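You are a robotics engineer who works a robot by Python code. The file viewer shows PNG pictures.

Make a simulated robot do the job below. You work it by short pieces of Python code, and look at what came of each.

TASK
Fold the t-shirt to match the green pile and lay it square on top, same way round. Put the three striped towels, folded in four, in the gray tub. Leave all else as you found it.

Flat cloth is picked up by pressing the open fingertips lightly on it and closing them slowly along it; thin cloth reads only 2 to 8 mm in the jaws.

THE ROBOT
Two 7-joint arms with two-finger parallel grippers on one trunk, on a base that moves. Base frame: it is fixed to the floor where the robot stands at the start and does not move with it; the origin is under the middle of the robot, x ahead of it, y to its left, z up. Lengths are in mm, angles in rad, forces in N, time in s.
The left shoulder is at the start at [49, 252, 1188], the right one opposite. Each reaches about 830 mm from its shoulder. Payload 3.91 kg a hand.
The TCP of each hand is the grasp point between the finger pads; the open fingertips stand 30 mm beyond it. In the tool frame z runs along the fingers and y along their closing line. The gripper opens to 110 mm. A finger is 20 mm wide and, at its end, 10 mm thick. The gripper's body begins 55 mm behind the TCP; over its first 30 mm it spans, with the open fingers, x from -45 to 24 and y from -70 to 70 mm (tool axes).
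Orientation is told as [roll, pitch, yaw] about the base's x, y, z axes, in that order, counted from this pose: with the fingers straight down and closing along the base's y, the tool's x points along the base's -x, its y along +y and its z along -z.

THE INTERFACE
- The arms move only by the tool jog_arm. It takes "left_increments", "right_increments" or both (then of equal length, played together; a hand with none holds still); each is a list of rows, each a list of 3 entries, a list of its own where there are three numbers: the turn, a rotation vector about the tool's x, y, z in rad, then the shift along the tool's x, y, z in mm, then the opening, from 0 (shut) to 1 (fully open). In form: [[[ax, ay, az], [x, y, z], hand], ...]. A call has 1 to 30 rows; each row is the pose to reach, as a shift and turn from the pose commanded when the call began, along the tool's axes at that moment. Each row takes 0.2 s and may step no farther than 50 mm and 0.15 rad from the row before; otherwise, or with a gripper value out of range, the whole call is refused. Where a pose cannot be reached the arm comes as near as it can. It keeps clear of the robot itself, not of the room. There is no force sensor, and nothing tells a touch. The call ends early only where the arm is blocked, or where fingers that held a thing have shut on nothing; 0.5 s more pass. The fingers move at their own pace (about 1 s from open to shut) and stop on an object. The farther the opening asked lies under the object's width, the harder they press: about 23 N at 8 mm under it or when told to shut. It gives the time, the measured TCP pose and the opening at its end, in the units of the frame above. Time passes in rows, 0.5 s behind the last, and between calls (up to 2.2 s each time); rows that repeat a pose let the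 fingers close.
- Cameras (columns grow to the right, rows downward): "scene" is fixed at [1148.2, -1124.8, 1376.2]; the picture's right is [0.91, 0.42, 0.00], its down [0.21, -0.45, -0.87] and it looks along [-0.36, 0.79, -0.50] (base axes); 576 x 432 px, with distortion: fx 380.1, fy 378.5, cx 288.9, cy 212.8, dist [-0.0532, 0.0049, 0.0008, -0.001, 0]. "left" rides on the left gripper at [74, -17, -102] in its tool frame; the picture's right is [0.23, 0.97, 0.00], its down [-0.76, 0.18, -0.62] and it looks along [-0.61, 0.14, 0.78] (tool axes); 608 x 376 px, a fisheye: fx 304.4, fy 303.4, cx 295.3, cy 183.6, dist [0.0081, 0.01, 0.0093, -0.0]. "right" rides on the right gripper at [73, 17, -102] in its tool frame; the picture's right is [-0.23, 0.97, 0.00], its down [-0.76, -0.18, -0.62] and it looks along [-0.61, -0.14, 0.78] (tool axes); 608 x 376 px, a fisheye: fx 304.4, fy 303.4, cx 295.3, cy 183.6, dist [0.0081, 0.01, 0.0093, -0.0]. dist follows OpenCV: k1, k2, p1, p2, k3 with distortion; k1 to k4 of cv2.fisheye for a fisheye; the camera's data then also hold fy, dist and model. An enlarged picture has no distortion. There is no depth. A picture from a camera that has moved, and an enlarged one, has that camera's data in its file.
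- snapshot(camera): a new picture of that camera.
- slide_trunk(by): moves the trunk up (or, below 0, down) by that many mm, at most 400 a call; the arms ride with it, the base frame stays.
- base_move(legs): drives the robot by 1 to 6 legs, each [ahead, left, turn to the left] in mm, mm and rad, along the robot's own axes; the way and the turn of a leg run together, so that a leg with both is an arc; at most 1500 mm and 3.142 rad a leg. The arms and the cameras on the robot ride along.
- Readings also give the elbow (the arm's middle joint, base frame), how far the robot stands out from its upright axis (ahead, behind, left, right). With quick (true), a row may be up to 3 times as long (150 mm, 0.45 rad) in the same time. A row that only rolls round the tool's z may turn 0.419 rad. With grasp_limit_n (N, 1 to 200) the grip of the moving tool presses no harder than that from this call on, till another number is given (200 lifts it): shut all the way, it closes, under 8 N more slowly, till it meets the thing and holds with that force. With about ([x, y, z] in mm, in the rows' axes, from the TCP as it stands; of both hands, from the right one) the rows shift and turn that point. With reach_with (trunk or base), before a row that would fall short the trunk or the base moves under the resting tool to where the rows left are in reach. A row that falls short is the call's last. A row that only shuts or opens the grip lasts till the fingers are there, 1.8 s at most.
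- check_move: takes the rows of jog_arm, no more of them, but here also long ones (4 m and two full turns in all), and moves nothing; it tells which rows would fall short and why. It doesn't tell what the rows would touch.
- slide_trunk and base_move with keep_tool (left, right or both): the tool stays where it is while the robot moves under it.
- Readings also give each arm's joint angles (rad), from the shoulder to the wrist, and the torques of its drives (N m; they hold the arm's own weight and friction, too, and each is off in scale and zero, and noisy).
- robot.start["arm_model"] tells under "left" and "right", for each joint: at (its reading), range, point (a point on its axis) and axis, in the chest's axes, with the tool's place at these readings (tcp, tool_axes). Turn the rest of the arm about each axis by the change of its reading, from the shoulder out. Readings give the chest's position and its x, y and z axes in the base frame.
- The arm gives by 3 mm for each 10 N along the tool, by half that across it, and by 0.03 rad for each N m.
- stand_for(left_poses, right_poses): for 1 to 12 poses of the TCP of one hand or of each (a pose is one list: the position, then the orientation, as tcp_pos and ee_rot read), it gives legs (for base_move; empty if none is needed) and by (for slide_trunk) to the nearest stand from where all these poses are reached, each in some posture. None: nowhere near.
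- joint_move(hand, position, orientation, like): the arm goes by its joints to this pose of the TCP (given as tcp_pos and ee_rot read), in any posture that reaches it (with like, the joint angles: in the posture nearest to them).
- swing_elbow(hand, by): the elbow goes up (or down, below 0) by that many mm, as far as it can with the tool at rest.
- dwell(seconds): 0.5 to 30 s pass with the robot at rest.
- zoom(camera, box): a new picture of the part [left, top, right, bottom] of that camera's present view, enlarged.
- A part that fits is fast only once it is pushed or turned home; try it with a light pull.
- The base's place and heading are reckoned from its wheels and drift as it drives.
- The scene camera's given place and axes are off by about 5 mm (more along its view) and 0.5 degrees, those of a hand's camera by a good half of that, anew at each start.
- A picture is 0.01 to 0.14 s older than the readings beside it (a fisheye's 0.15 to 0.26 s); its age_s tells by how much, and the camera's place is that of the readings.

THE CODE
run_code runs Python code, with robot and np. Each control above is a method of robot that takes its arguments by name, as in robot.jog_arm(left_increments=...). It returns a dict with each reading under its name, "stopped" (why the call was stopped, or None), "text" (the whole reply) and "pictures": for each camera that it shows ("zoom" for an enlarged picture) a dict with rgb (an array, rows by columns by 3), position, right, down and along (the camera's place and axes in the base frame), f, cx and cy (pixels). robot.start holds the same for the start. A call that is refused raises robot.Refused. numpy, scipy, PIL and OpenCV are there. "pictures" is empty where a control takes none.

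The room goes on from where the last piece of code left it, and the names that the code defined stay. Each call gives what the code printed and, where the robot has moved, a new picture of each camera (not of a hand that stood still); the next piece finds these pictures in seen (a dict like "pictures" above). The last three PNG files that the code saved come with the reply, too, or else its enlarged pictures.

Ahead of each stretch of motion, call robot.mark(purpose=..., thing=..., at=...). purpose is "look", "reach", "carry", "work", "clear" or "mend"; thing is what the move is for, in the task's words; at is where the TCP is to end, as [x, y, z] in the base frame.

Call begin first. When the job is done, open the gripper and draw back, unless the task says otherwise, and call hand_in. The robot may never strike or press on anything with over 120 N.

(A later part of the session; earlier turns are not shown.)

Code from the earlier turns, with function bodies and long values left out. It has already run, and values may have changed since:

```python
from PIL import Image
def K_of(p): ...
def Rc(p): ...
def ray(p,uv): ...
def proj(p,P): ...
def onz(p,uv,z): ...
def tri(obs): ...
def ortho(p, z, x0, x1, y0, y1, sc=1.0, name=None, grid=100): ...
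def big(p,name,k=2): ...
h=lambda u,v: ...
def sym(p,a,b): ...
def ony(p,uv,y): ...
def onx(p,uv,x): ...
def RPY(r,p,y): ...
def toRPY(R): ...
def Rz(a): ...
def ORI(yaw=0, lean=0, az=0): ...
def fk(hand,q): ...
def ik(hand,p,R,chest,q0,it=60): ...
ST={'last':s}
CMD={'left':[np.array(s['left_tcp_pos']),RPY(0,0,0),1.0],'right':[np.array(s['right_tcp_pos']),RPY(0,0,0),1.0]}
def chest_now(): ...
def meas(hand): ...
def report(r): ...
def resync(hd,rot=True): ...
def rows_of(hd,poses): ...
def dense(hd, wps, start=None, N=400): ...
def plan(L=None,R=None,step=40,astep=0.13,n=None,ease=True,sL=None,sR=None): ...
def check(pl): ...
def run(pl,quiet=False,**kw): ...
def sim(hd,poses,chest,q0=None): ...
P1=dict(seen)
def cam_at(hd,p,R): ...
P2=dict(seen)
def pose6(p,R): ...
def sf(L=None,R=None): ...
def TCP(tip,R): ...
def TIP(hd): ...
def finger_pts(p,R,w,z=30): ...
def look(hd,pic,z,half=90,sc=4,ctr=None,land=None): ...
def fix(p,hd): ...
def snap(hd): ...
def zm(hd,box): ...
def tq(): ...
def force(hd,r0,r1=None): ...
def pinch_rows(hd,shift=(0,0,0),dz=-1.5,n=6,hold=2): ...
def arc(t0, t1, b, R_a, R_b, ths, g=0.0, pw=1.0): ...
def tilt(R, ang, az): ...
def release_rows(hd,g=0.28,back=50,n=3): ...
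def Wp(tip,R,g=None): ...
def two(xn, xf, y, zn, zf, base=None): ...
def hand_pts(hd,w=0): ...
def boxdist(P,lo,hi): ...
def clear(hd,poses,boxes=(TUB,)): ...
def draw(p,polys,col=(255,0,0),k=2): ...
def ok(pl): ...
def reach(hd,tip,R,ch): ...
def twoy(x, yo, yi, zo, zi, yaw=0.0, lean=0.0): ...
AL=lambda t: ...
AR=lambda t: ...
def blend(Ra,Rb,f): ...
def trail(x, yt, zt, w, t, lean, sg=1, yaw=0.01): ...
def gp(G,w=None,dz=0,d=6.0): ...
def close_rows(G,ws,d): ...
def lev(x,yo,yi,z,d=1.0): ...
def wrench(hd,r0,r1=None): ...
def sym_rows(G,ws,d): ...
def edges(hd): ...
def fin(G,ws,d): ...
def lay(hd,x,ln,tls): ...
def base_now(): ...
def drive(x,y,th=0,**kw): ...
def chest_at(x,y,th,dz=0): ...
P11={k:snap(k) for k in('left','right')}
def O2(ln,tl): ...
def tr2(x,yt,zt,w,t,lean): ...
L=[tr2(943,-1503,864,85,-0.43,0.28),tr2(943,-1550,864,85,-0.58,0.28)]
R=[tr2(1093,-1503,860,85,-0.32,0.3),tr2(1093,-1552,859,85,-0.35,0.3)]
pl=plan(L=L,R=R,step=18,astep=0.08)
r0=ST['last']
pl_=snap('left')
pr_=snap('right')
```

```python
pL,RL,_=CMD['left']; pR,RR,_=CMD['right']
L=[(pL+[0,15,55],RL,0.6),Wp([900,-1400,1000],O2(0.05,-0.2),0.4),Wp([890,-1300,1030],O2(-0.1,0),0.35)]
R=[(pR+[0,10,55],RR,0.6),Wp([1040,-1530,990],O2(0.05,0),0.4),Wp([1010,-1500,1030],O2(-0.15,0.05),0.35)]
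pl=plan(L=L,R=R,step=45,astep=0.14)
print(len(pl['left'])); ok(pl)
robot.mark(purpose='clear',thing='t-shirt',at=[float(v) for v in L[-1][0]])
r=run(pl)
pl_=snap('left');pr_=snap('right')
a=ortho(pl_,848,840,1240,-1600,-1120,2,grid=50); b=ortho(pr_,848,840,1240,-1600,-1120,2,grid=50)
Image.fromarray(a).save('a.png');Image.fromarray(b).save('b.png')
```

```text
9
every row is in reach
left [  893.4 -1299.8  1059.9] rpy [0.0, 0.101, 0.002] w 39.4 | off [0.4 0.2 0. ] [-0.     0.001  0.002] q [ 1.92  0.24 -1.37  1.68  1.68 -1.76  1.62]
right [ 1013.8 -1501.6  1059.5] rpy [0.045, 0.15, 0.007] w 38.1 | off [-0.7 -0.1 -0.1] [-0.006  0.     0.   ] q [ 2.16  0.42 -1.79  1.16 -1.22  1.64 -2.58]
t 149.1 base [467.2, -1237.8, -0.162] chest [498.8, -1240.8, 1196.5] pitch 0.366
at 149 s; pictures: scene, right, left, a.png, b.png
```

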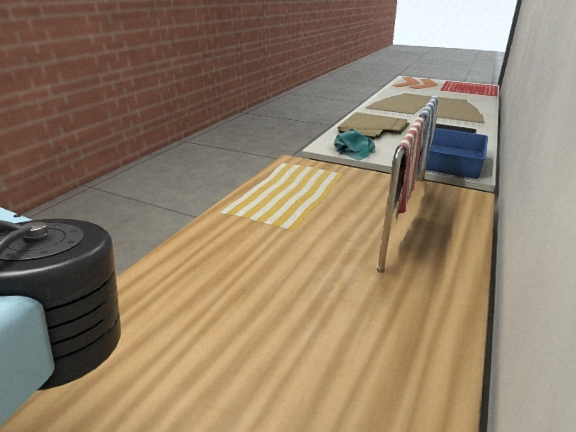

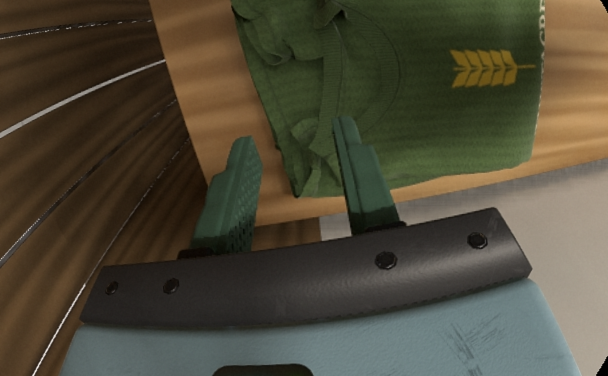

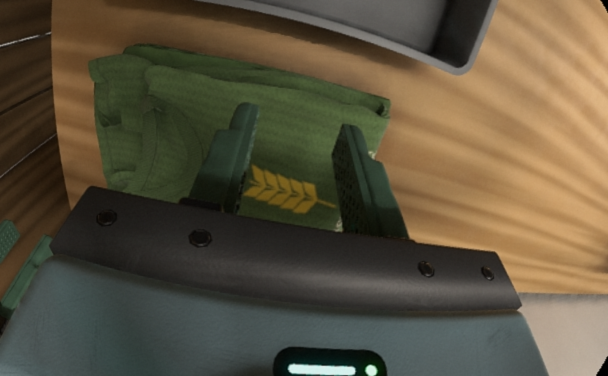

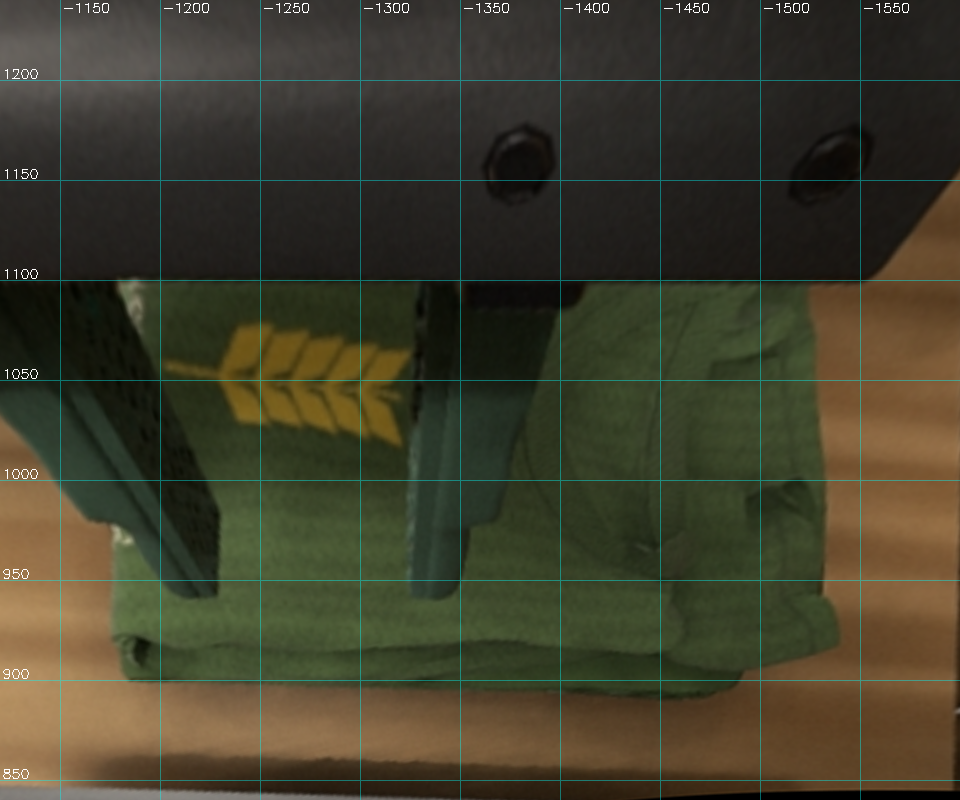

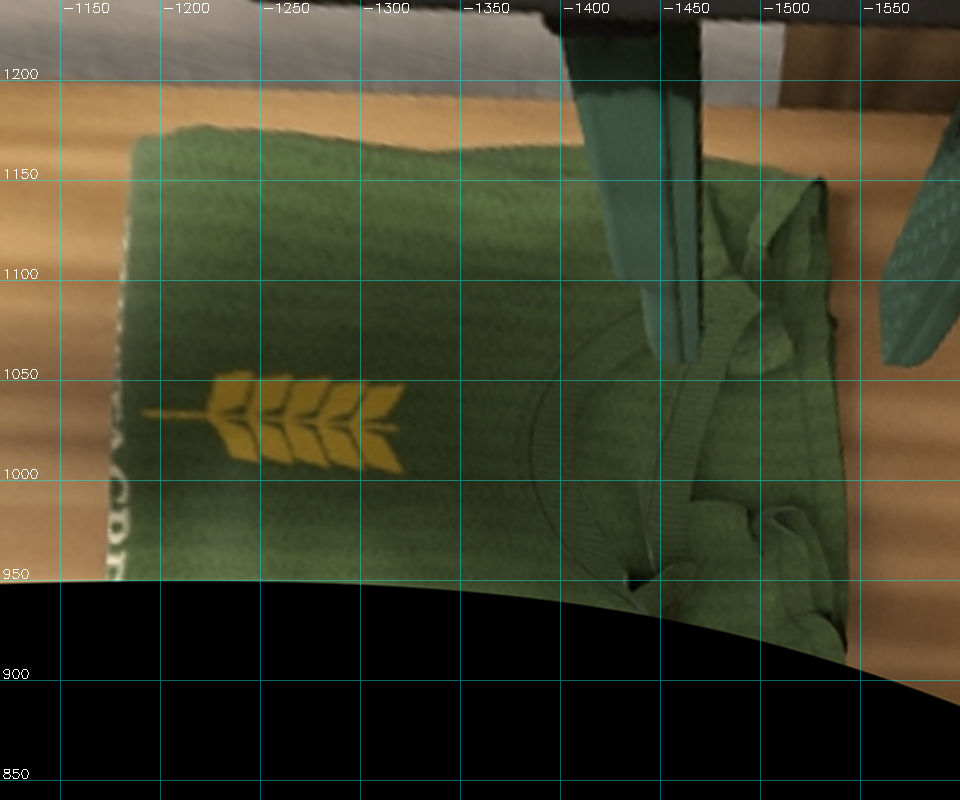

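```python
zl=zm('left',[70,30,230,200]); zr=zm('right',[215,0,415,210]); zl2=zm('left',[70,20,410,240])
Image.fromarray(zl['rgb']).save('a.png');Image.fromarray(zr['rgb']).save('b.png');Image.fromarray(zl2['rgb']).save('c.png')
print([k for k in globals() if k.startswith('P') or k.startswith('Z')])
```

```text
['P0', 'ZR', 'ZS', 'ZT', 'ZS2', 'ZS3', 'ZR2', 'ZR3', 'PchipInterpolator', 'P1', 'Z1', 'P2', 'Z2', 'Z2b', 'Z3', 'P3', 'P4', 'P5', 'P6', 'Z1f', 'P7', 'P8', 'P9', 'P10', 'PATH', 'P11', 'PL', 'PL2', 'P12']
at 149 s; pictures: a.png, b.png, c.png
```

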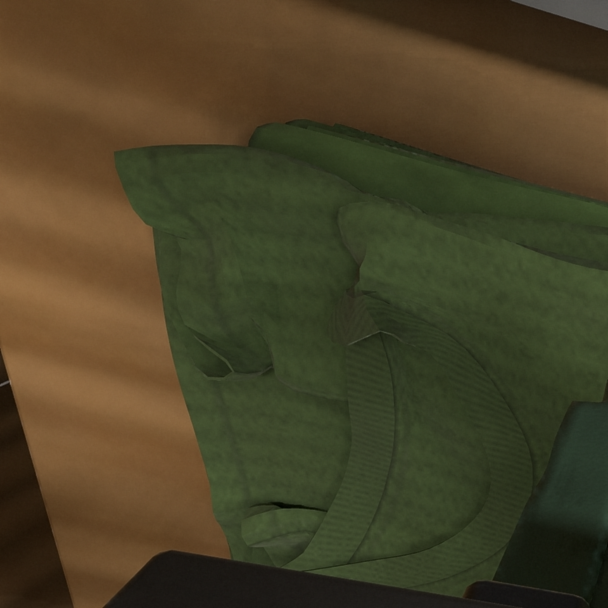

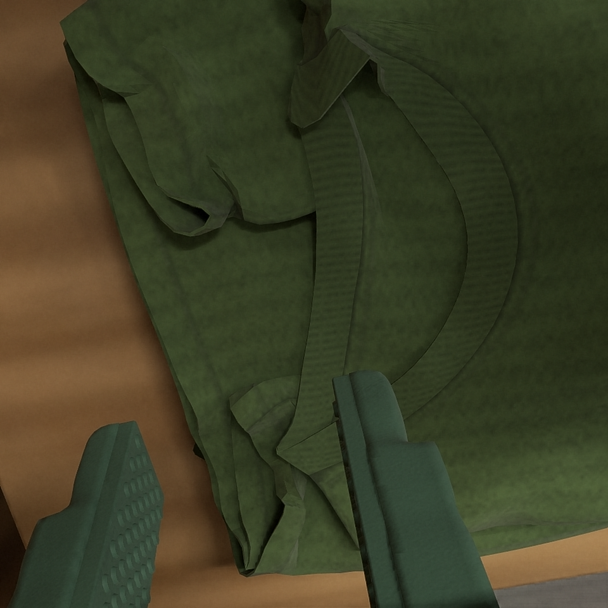

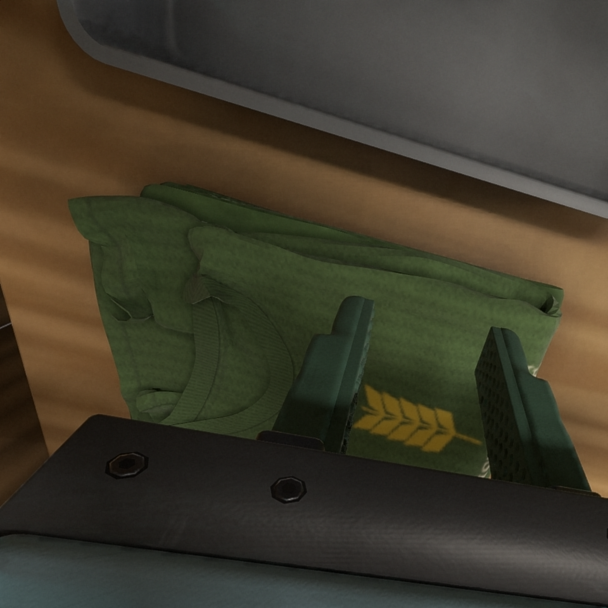

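```python
for nm in ['P1','P2','P3','P4','P5','P6','P7','P8','P9','P10','P11','P12','PL','PL2','Z1','Z2','Z2b','Z3','Z1f','ZT']:
    v=globals()[nm]
    if isinstance(v,dict) and 'rgb' in v: print(nm,'pic',np.round(v['position']),np.round(v['along'],2))
    elif isinstance(v,dict): print(nm,{k:(np.round(x['position']).tolist() if isinstance(x,dict) and 'position' in x else type(x)) for k,x in v.items()})
    else: print(nm,type(v))
```

```text
P1 {'scene': [1148.0, -1125.0, 1376.0], 'right': [432.0, -958.0, 1333.0], 'left': [544.0, -648.0, 1244.0]}
P2 {'scene': [1148.0, -1125.0, 1376.0], 'right': [700.0, -1004.0, 1252.0], 'left': [549.0, -517.0, 1082.0]}
P3 {'scene': [1148.0, -1125.0, 1376.0], 'right': [657.0, -999.0, 938.0], 'left': [518.0, -511.0, 957.0], 'zleft': [518.0, -511.0, 957.0], 'zright': [657.0, -999.0, 938.0]}
P4 {'scene': [1148.0, -1125.0, 1376.0], 'right': [779.0, -994.0, 953.0], 'left': [819.0, -513.0, 1086.0]}
P5 {'scene': [1148.0, -1125.0, 1376.0], 'right': [896.0, -982.0, 937.0], 'left': [907.0, -650.0, 972.0]}
P6 {'left': [1083.0, -622.0, 905.0], 'right': [790.0, -995.0, 968.0]}
P7 {'left': [817.0, -388.0, 986.0], 'right': [852.0, -1042.0, 1007.0], 'scene': [1148.0, -1125.0, 1376.0]}
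P8 {'left': [680.0, -511.0, 1116.0], 'right': [872.0, -488.0, 1102.0], 'scene': [1148.0, -1125.0, 1376.0]}
P9 {'left': [683.0, -438.0, 969.0], 'right': [826.0, -404.0, 960.0], 'scene': [1148.0, -1125.0, 1376.0]}
P10 {'left': [703.0, -507.0, 1306.0], 'right': [847.0, -470.0, 1302.0], 'scene': [1148.0, -1125.0, 1376.0], 'zr': [847.0, -470.0, 1302.0], 'zl': [703.0, -507.0, 1306.0]}
P11 {'left': [743.0, -1320.0, 1331.0], 'right': [888.0, -1291.0, 1328.0]}
P12 {'left': [836.0, -1460.0, 969.0], 'right': [980.0, -1449.0, 963.0]}
PL <class 'list'>
PL2 <class 'list'>
Z1 pic [ 432. -958. 1333.] [ 0.6  -0.14 -0.79]
Z2 pic [  700. -1004.  1252.] [-0.11 -0.79 -0.61]
Z2b pic [  700. -1004.  1252.] [-0.11 -0.79 -0.61]
Z3 pic [ 549. -517. 1082.] [ 0.15 -0.61 -0.78]
Z1f pic [ 428. -957. 1330.] [ 0.6  -0.14 -0.79]
ZT <class 'int'>
at 149 s; pictures: none, as the robot has not moved
```

```python
ims=[ortho(P1['right'],836,840,1240,-1600,-1120,1.3,grid=50),ortho(P11['right'],836,840,1240,-1600,-1120,1.3,grid=50),ortho(P11['left'],836,840,1240,-1600,-1120,1.3,grid=50),ortho(P2['right'],836,840,1240,-1600,-1120,1.3,grid=50)]
Image.fromarray(np.vstack([np.hstack(ims[:2]),np.hstack(ims[2:])])).save('a.png')
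for nm in ['Z2','Z2b']: Image.fromarray(globals()[nm]['rgb']).save(nm+'.png')
```

```text
at 149 s; pictures: a.png, Z2.png, Z2b.png
```

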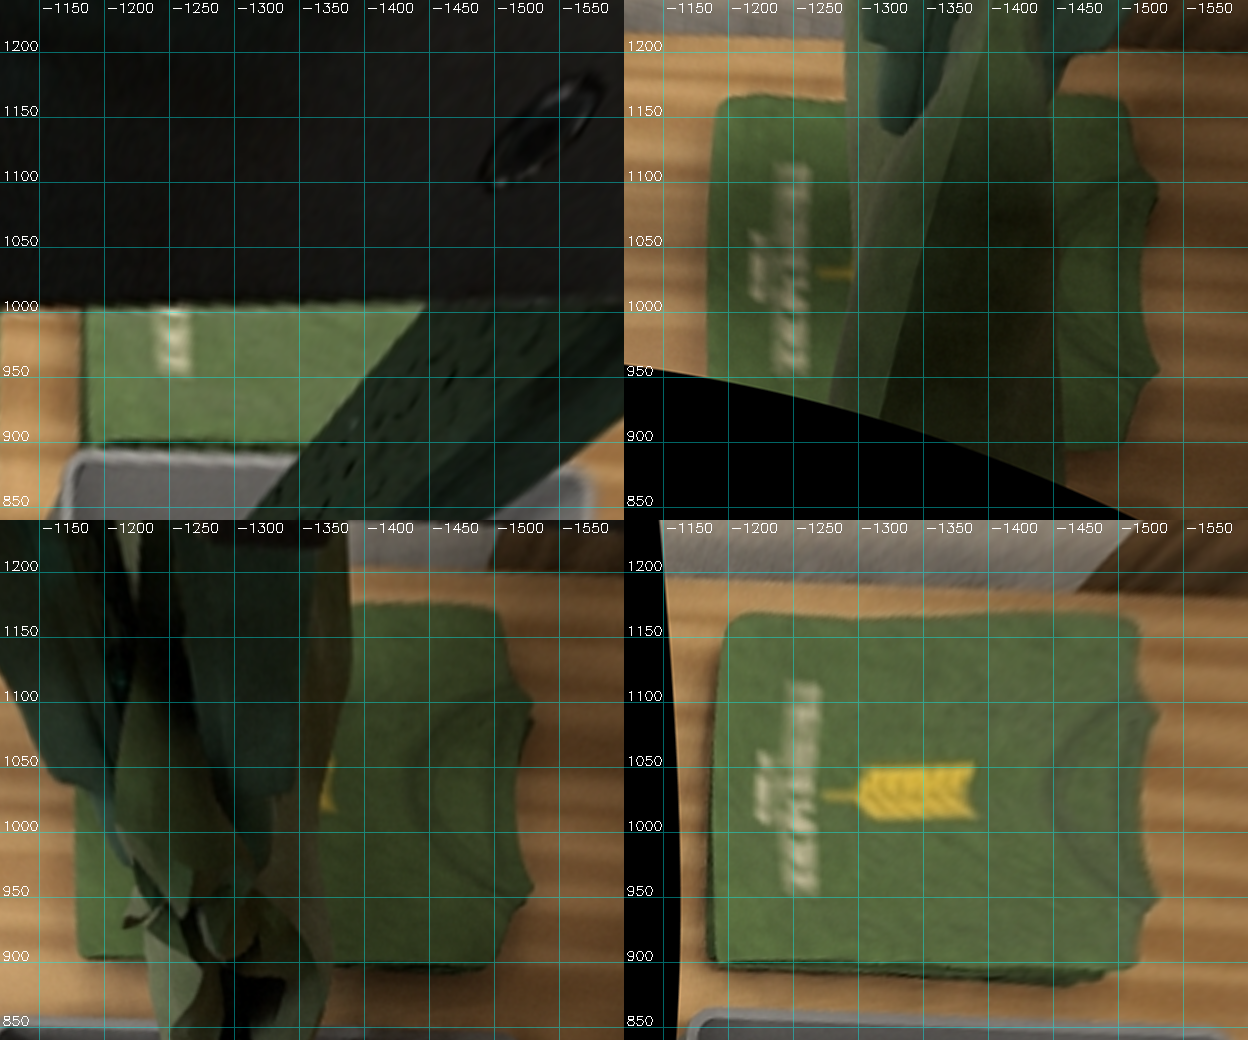

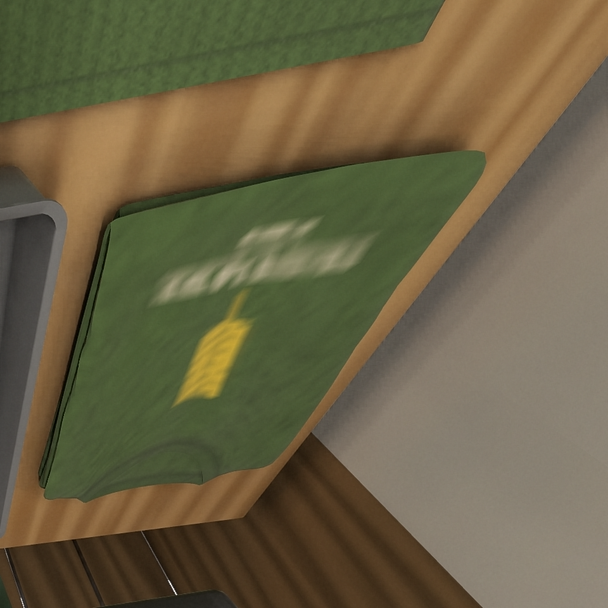

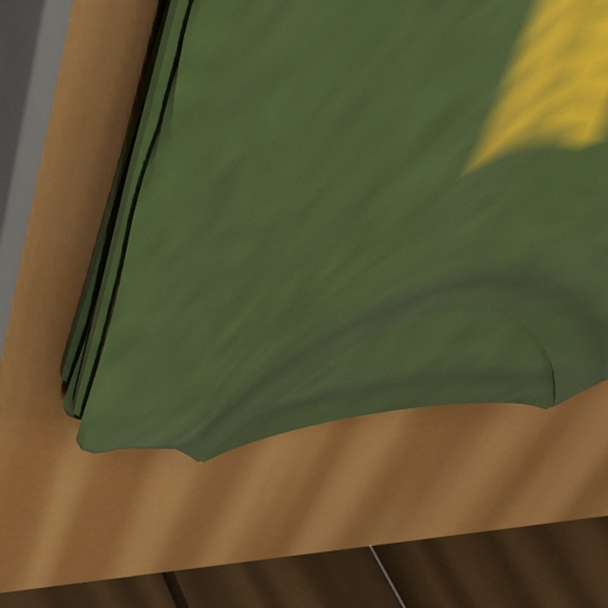

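```python
RL=O2(0.15,0); RR=O2(0.3,0)
L=[Wp([925,-1400,935],O2(0.1,0),36/110),Wp([938,-1426,875],RL,36/110)]
R=[Wp([1100,-1450,940],O2(0.22,0),36/110),Wp([1123,-1438,875],RR,36/110)]
pl=plan(L=L,R=R,step=42,astep=0.13)
print(len(pl['left'])); ok(pl)
ch=chest_now()
print(reach('left',[938,-1426,845],RL,ch),reach('right',[1123,-1438,845],RR,ch),reach('right',[1123,-1490,880],RR,ch))
robot.mark(purpose='mend',thing='t-shirt',at=[float(v) for v in L[-1][0]])
r=run(pl)
pl_=snap('left');pr_=snap('right')
a=look('left',pl_,850,half=80,sc=4); b=look('right',pr_,848,half=80,sc=4)
Image.fromarray(np.hstack([a,b])).save('a.png')
```

```text
6
every row is in reach
(0, 1.16, 0.24) (1, 0.94, 0.54) (0, 1.01, 0.47)
left [  933.5 -1426.4   904.1] rpy [-0.004, -0.148, 0.003] w 36.3 | off [-0.  -0.4 -0.6] [-0.004  0.002  0.002] q [ 1.76 -0.15 -1.64  1.2   1.27 -1.46  1.54]
right [ 1114.4 -1439.    903.6] rpy [-0.007, -0.3, 0.003] w 35.0 | off [ 0.3 -1.  -0.1] [-0.007 -0.     0.001] q [ 1.91  0.2  -1.89  0.99 -1.62  1.05 -2.45]
t 150.8 base [467.2, -1237.8, -0.162] chest [499.4, -1240.9, 1195.5] pitch 0.37
at 151 s; pictures: scene, right, left, a.png
```

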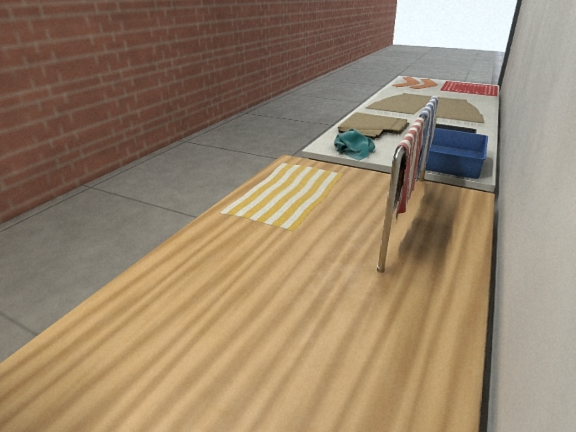

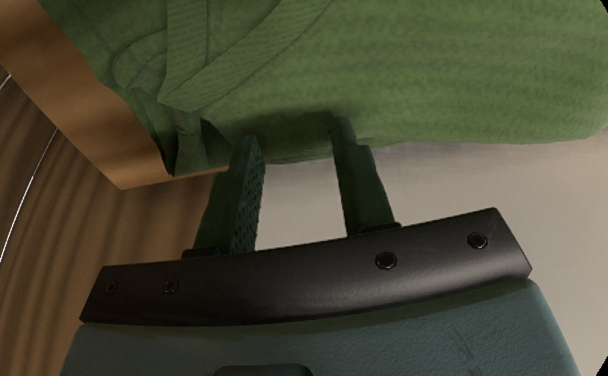

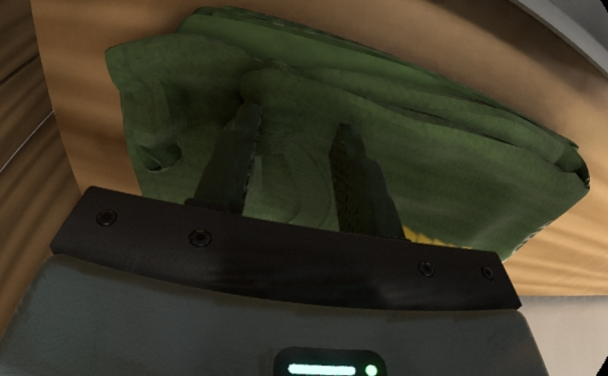

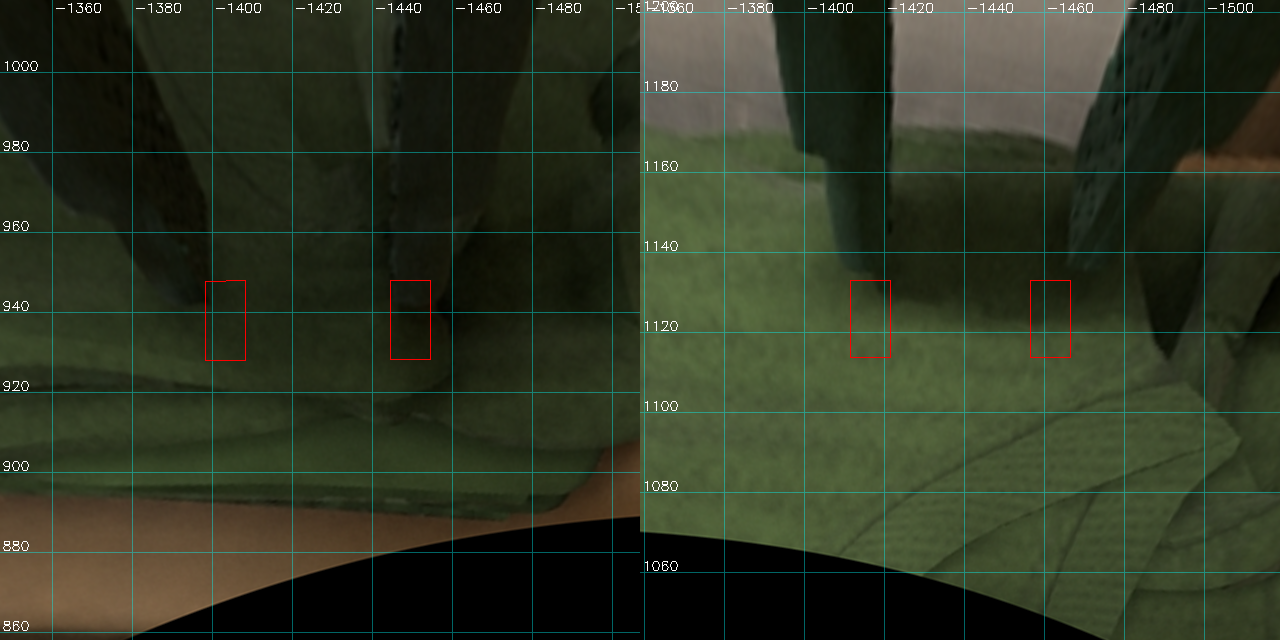

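```python
r0=ST['last']
L=[Wp([939,-1424,855],RL,36/110),Wp([939,-1424,844],RL,36/110)]
R=[Wp([1123,-1450,855],RR,36/110),Wp([1123,-1450,843],RR,36/110)]
pl=plan(L=L,R=R,n=4); ok(pl)
r=run(pl)
print(edges('left'),edges('right'),force('left',r0),force('right',r0))
pl_=snap('left');pr_=snap('right')
big(pl_,'a.png',2);big(pr_,'b.png',2)
```

```text
every row is in reach
left [  933.8 -1424.8   878.6] rpy [-0.004, -0.155, 0.002] w 35.0 | off [-0.7 -0.8  4.9] [-0.004 -0.005  0.001] q [ 1.71 -0.15 -1.66  1.18  1.23 -1.42  1.53]
right [ 1113.9 -1450.8   875.4] rpy [-0.001, -0.307, 0.002] w 35.3 | off [-0.2 -0.8  3.7] [-0.001 -0.007  0.002] q [ 1.86  0.21 -1.89  0.96 -1.64  1.   -2.48]
t 152.2 base [467.2, -1237.8, -0.162] chest [497.9, -1240.7, 1195.4] pitch 0.368
[(-1447, 847.5), (-1402, 847.3)] [(-1473, 843.8), (-1428, 843.8)] [ 1.  -0.6 11.4] [1.4 0.2 6.3]
at 152 s; pictures: scene, right, left, a.png, b.png
```

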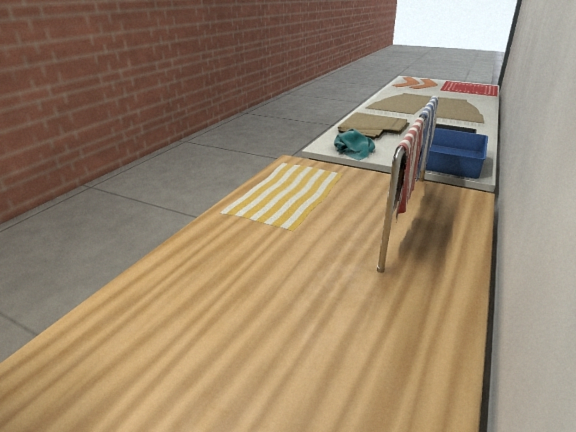

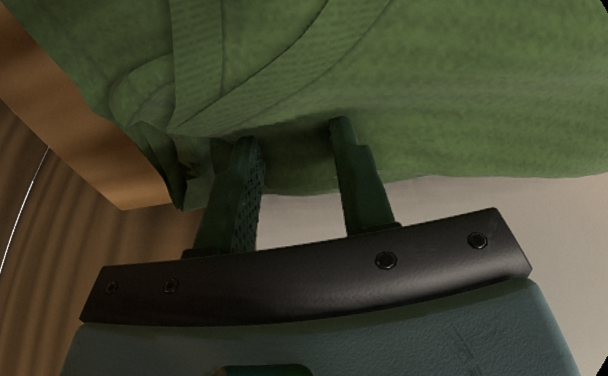

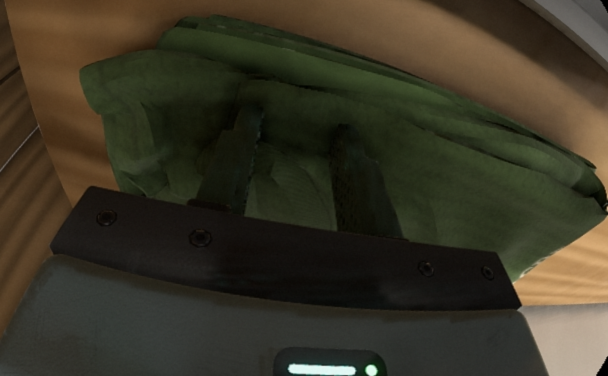

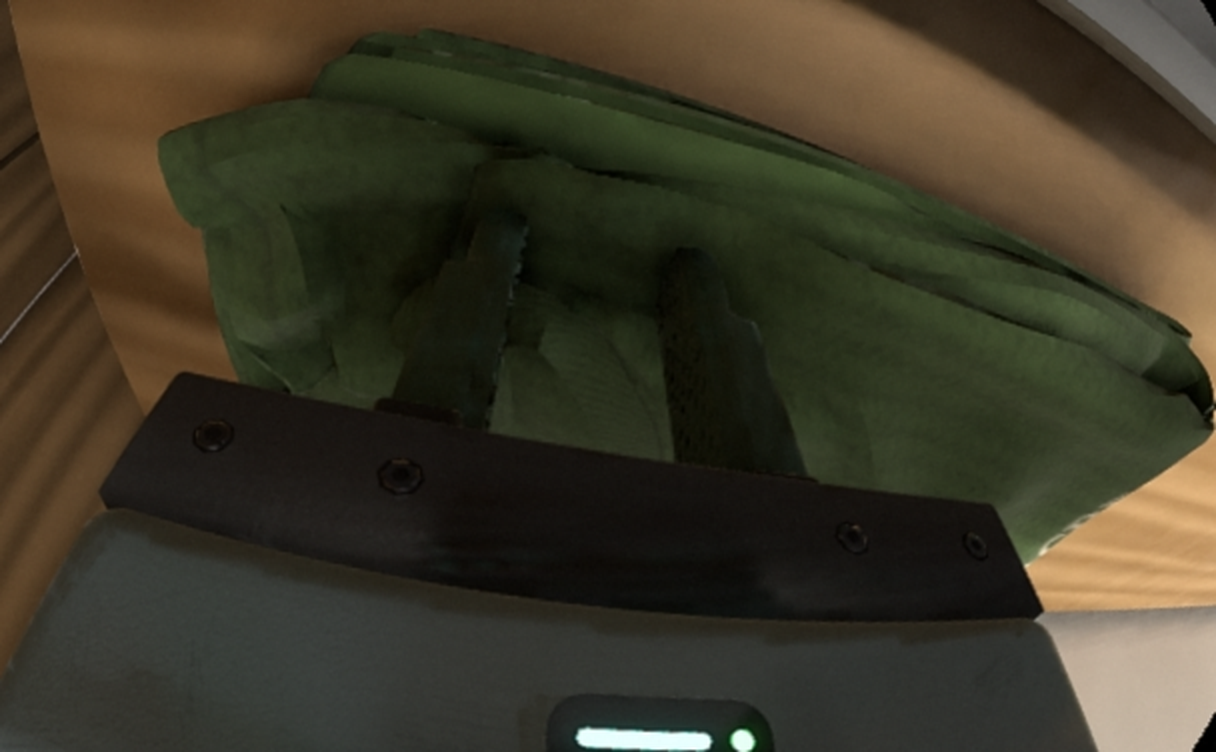

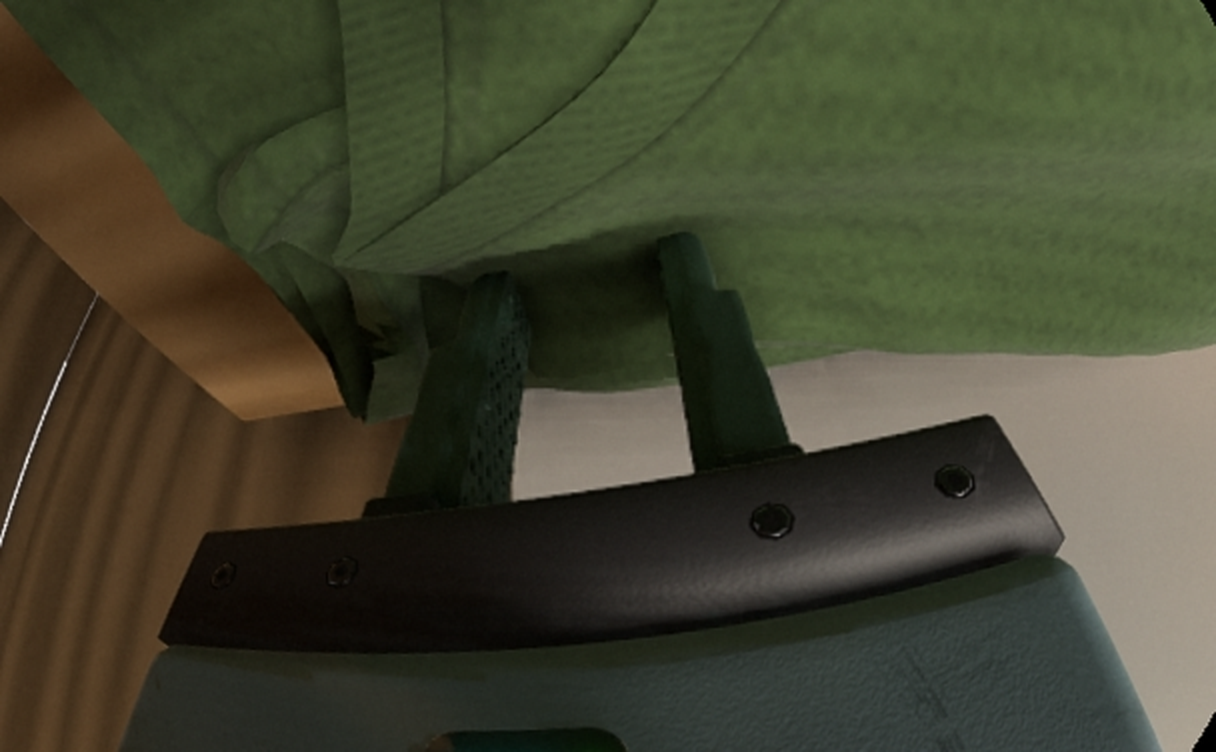

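```python
pl={'left':pinch_rows('left',shift=(0,-14,0),dz=1.2,n=6,hold=2),'right':pinch_rows('right',shift=(0,-14,0),dz=0.01,n=6,hold=2)}
r=run(pl)
wl,wr=r['left_gripper_width'],r['right_gripper_width']
if wl>2 and wr>2:
    pl={hd:[(CMD[hd][0]+np.array([0,-2*k,12*k]),CMD[hd][1],0) for k in (1,2,3)] for hd in('left','right')}
    r=run(pl)
pl_=snap('left');pr_=snap('right')
big(pl_,'a.png',2);big(pr_,'b.png',2)
```

```text
left [  935.1 -1435.3   878.8] rpy [0.004, -0.15, 0.002] w 7.1 | off [0.6 2.7 3.9] [0.004 0.    0.003] q [ 1.71 -0.2  -1.65  1.1   1.23 -1.43  1.5 ]
right [ 1113.3 -1462.7   875.1] rpy [0.002, -0.307, 0.0] w 2.5 | off [-0.8  1.3  3.4] [ 0.002 -0.007  0.001] q [ 1.86  0.24 -1.89  0.97 -1.63  0.99 -2.5 ]
t 154.8 base [467.2, -1237.7, -0.162] chest [498.3, -1239.5, 1195.4] pitch 0.369
left [  935.1 -1444.    911.1] rpy [0.0, -0.147, 0.002] w 1.9 | off [0.6 0.  0.2] [-0.     0.003  0.002] q [ 1.77 -0.21 -1.63  1.1   1.28 -1.46  1.5 ]
right [ 1113.8 -1471.2   907.8] rpy [-0.003, -0.302, -0.002] w 2.5 | off [-0.3 -1.2  0.1] [-0.003 -0.002 -0.003] q [ 1.92  0.27 -1.9   1.02 -1.6   1.03 -2.49]
t 156.1 base [467.2, -1237.8, -0.162] chest [499.0, -1240.7, 1195.8] pitch 0.368
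at 156 s; pictures: scene, right, left, a.png, b.png
```

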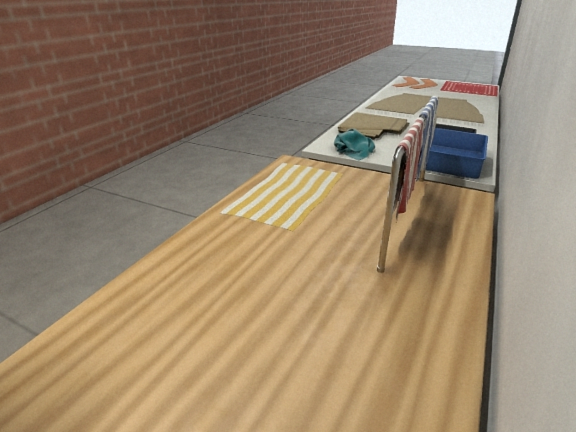

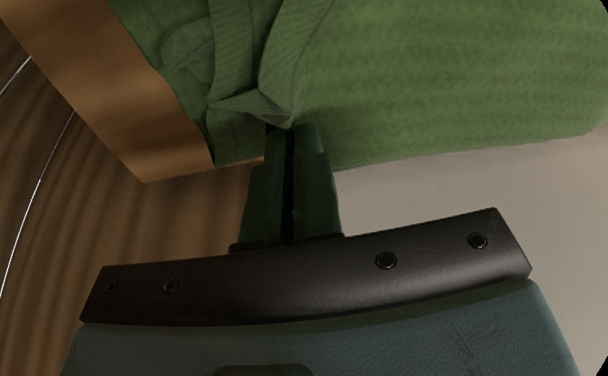

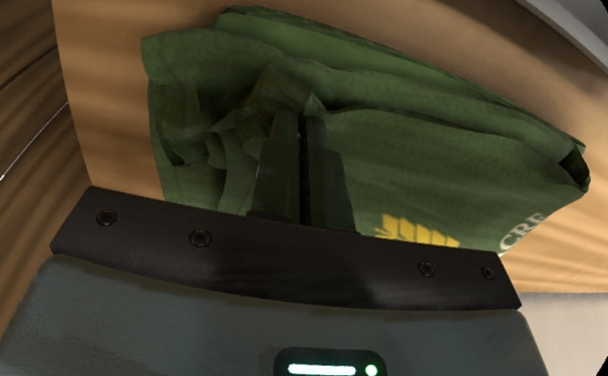

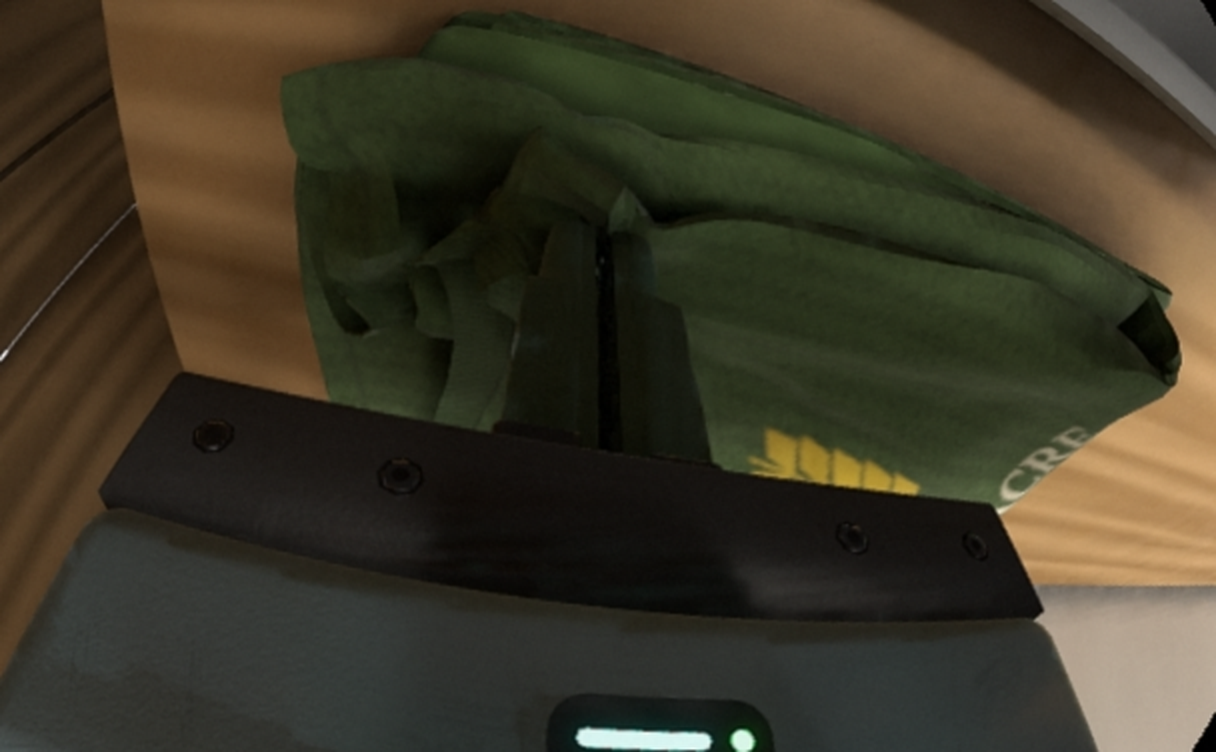

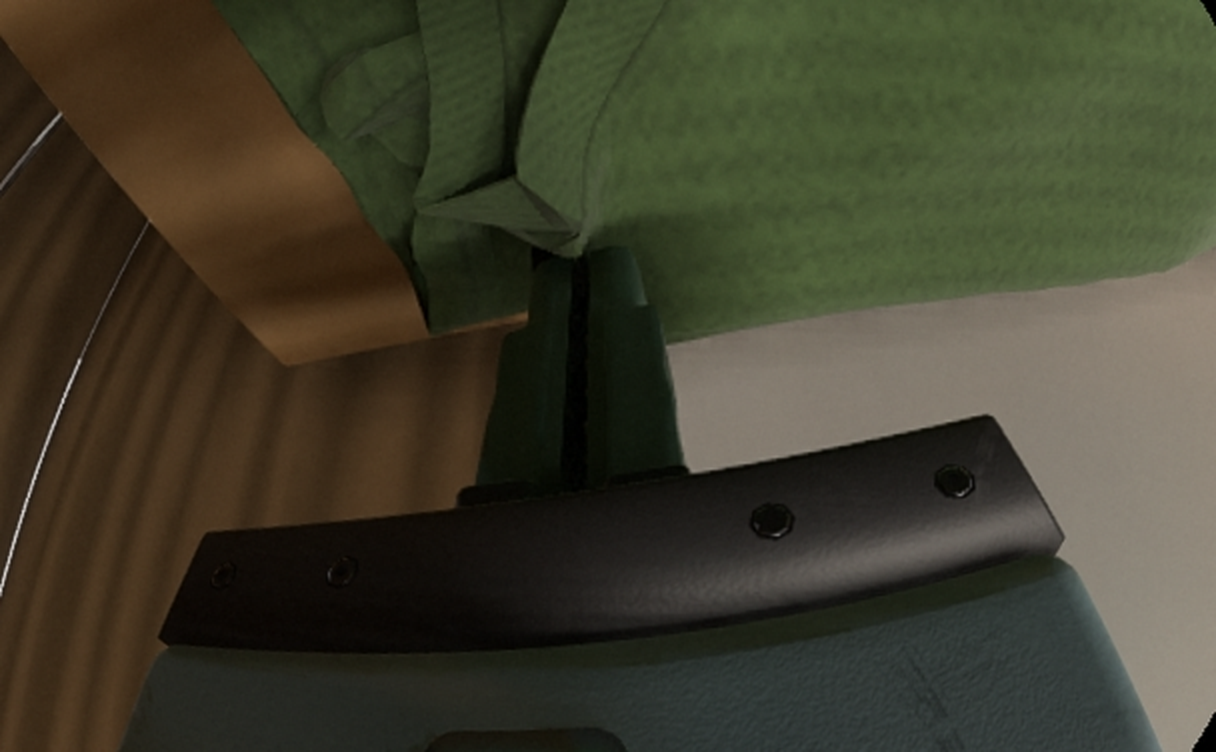

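```python
RL2=O2(0.15,-0.03)
L=[Wp([939,-1460,872],RL2,0),Wp([939,-1465,853],RL2,0)]
R=[Wp([1123,-1480,868],RR,0),Wp([1123,-1482,850],RR,0)]
pl=plan(L=L,R=R,n=4)
for k in range(1,5):
    w=11*k
    pl['left'].append(Wp([939,-1465-w/2,853+0.3*k],O2(0.15,-0.03-0.02*k),w/110)); pl['right'].append(Wp([1123,-1482-w/2,850],RR,w/110))
for hd in pl: pl[hd].append(pl[hd][-1])
ok(pl)
robot.mark(purpose='mend',thing='t-shirt',at=[float(v) for v in pl['left'][-1][0]])
r=run(pl)
print(edges('left'),edges('right'))
pl_=snap('left');pr_=snap('right')
big(pl_,'a.png',2);big(pr_,'b.png',2)
```

```text
every row is in reach
left [  934.5 -1483.3   883.2] rpy [-0.11, -0.152, 0.019] w 44.3 | off [-0.   0.4 -0.5] [ 0.001 -0.003  0.003] q [ 1.69 -0.29 -1.62  0.96  1.22 -1.33  1.46]
right [ 1113.8 -1505.2   878.9] rpy [0.0, -0.302, -0.002] w 44.0 | off [-0.3 -1.2  0.2] [-0.    -0.002 -0.002] q [ 1.87  0.31 -1.9   0.98 -1.6   0.98 -2.57]
t 158.8 base [467.2, -1237.8, -0.162] chest [498.8, -1240.7, 1195.9] pitch 0.368
[(-1513, 854.6), (-1460, 848.7)] [(-1532, 847.3), (-1478, 847.3)]
at 159 s; pictures: scene, right, left, a.png, b.png
```

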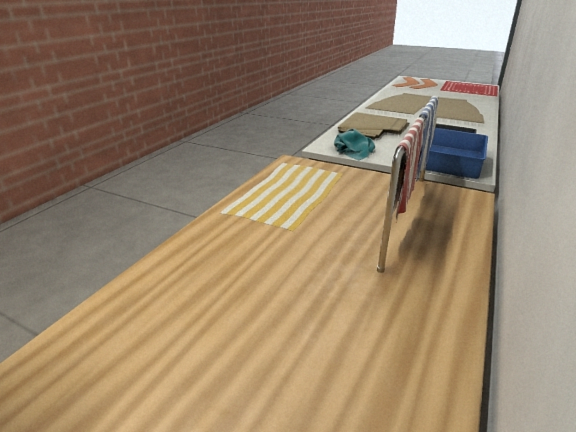

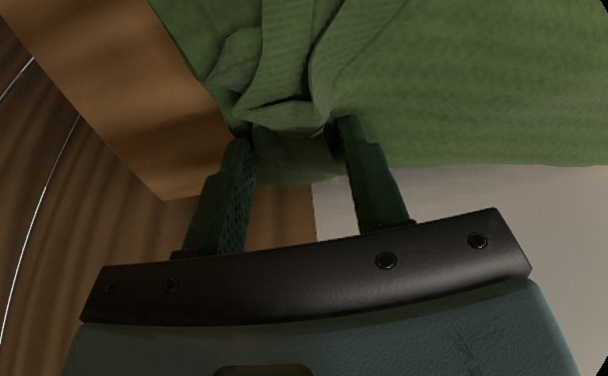

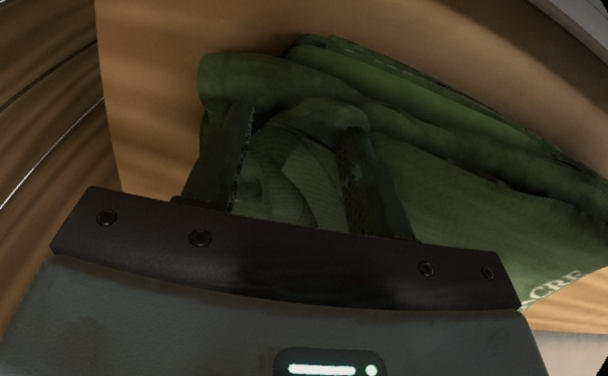

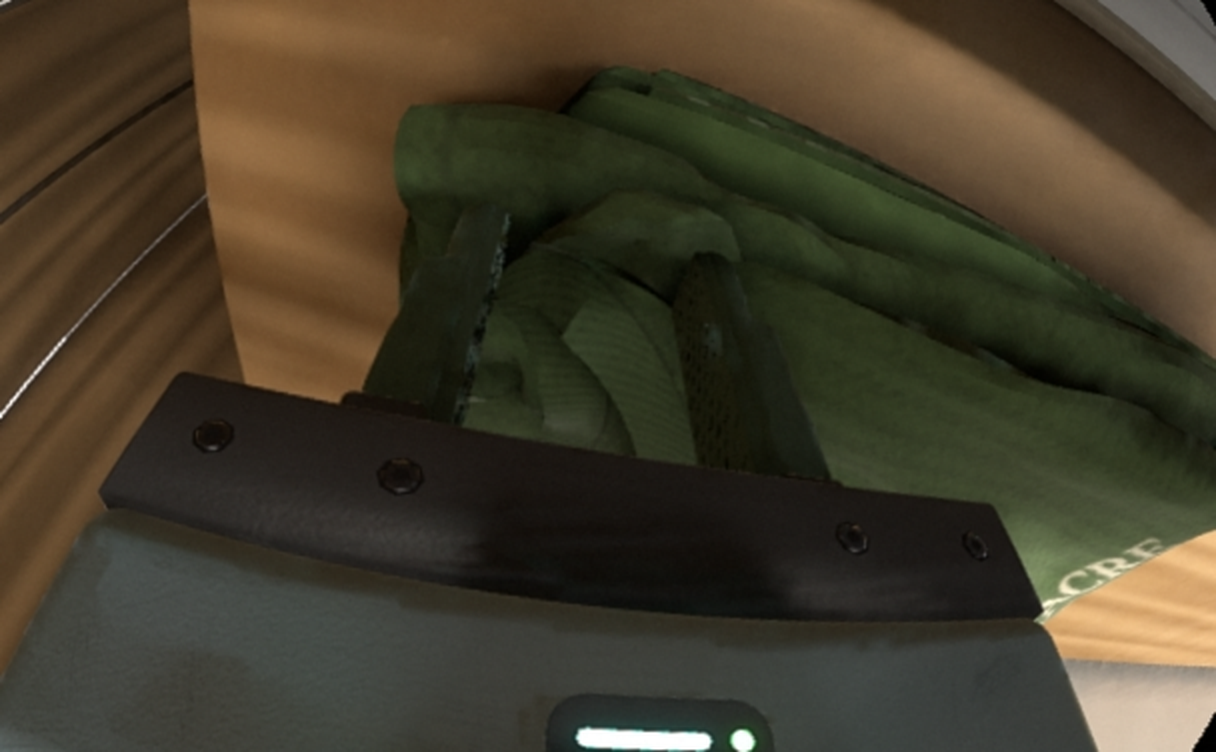

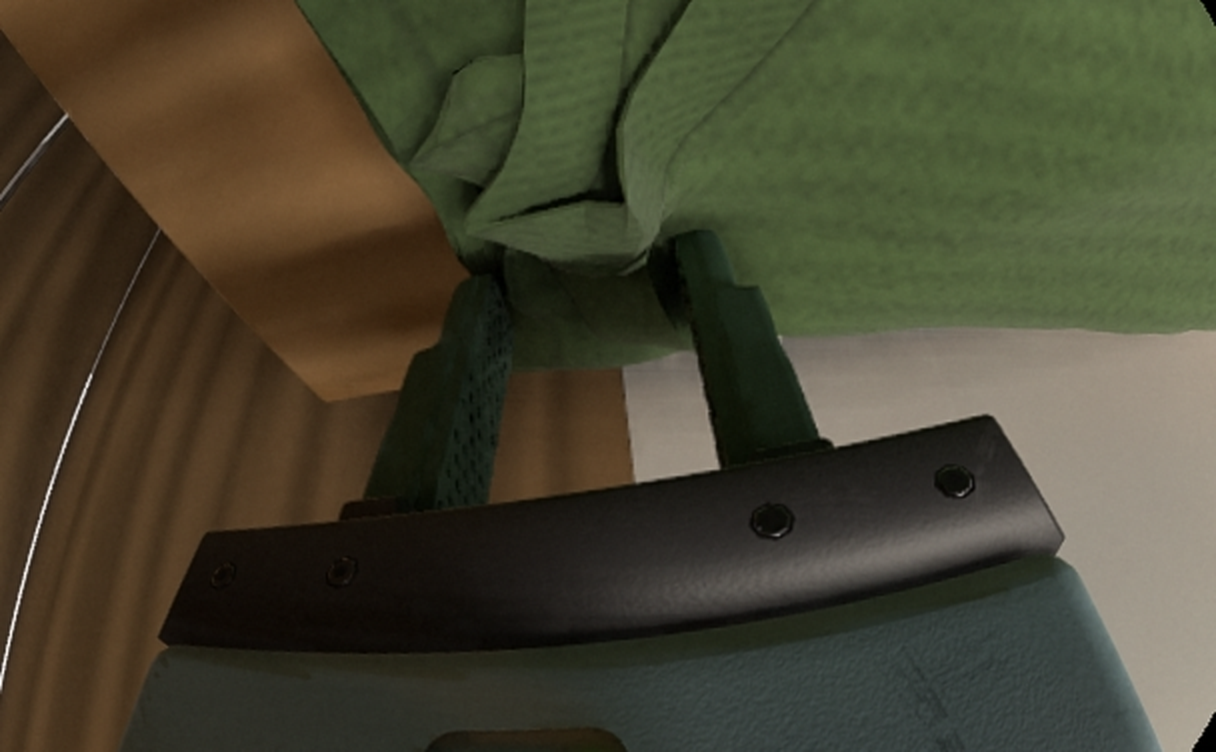

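```python
pL,RL_,gL=CMD['left']; pR,RR_,gR=CMD['right']
L=[(pL+[0,-2,50],RL_,gL),Wp([880,-1370,1010],O2(0.0,-0.1),0.45),Wp([790,-1250,1090],O2(-0.35,0),0.45)]
R=[(pR+[0,-2,50],RR_,gR),Wp([1060,-1480,1000],O2(0.15,0),0.45),Wp([1000,-1440,1080],O2(-0.05,0.0),0.45)]
pl=plan(L=L,R=R,step=45,astep=0.14)
print(len(pl['left'])); ok(pl)
robot.mark(purpose='clear',thing='t-shirt',at=[float(v) for v in R[-1][0]])
r=run(pl)
pl_=snap('left');pr_=snap('right')
P13={'left':pl_,'right':pr_}
a=ortho(pl_,887,500,1000,-1600,-1050,1.6,grid=50); b=ortho(pr_,848,840,1240,-1600,-1120,2,grid=50)
Image.fromarray(a).save('a.png');Image.fromarray(b).save('b.png')
```

```text
10
every row is in reach
left [  800.3 -1249.5  1117.8] rpy [-0.003, 0.344, 0.0] w 49.9 | off [ 0.   0.5 -0.4] [-0.003 -0.006  0.001] q [ 1.96  0.36 -1.26  1.94  2.05 -1.78  1.84]
right [ 1000.4 -1440.5  1109.6] rpy [-0.005, 0.046, -0.005] w 49.9 | off [-1.1 -0.5 -0.4] [-0.005 -0.004 -0.005] q [ 2.27  0.36 -1.78  1.3  -1.22  1.61 -2.38]
t 162.6 base [467.2, -1237.8, -0.162] chest [498.6, -1241.0, 1196.3] pitch 0.367
at 163 s; pictures: scene, right, left, a.png, b.png
```

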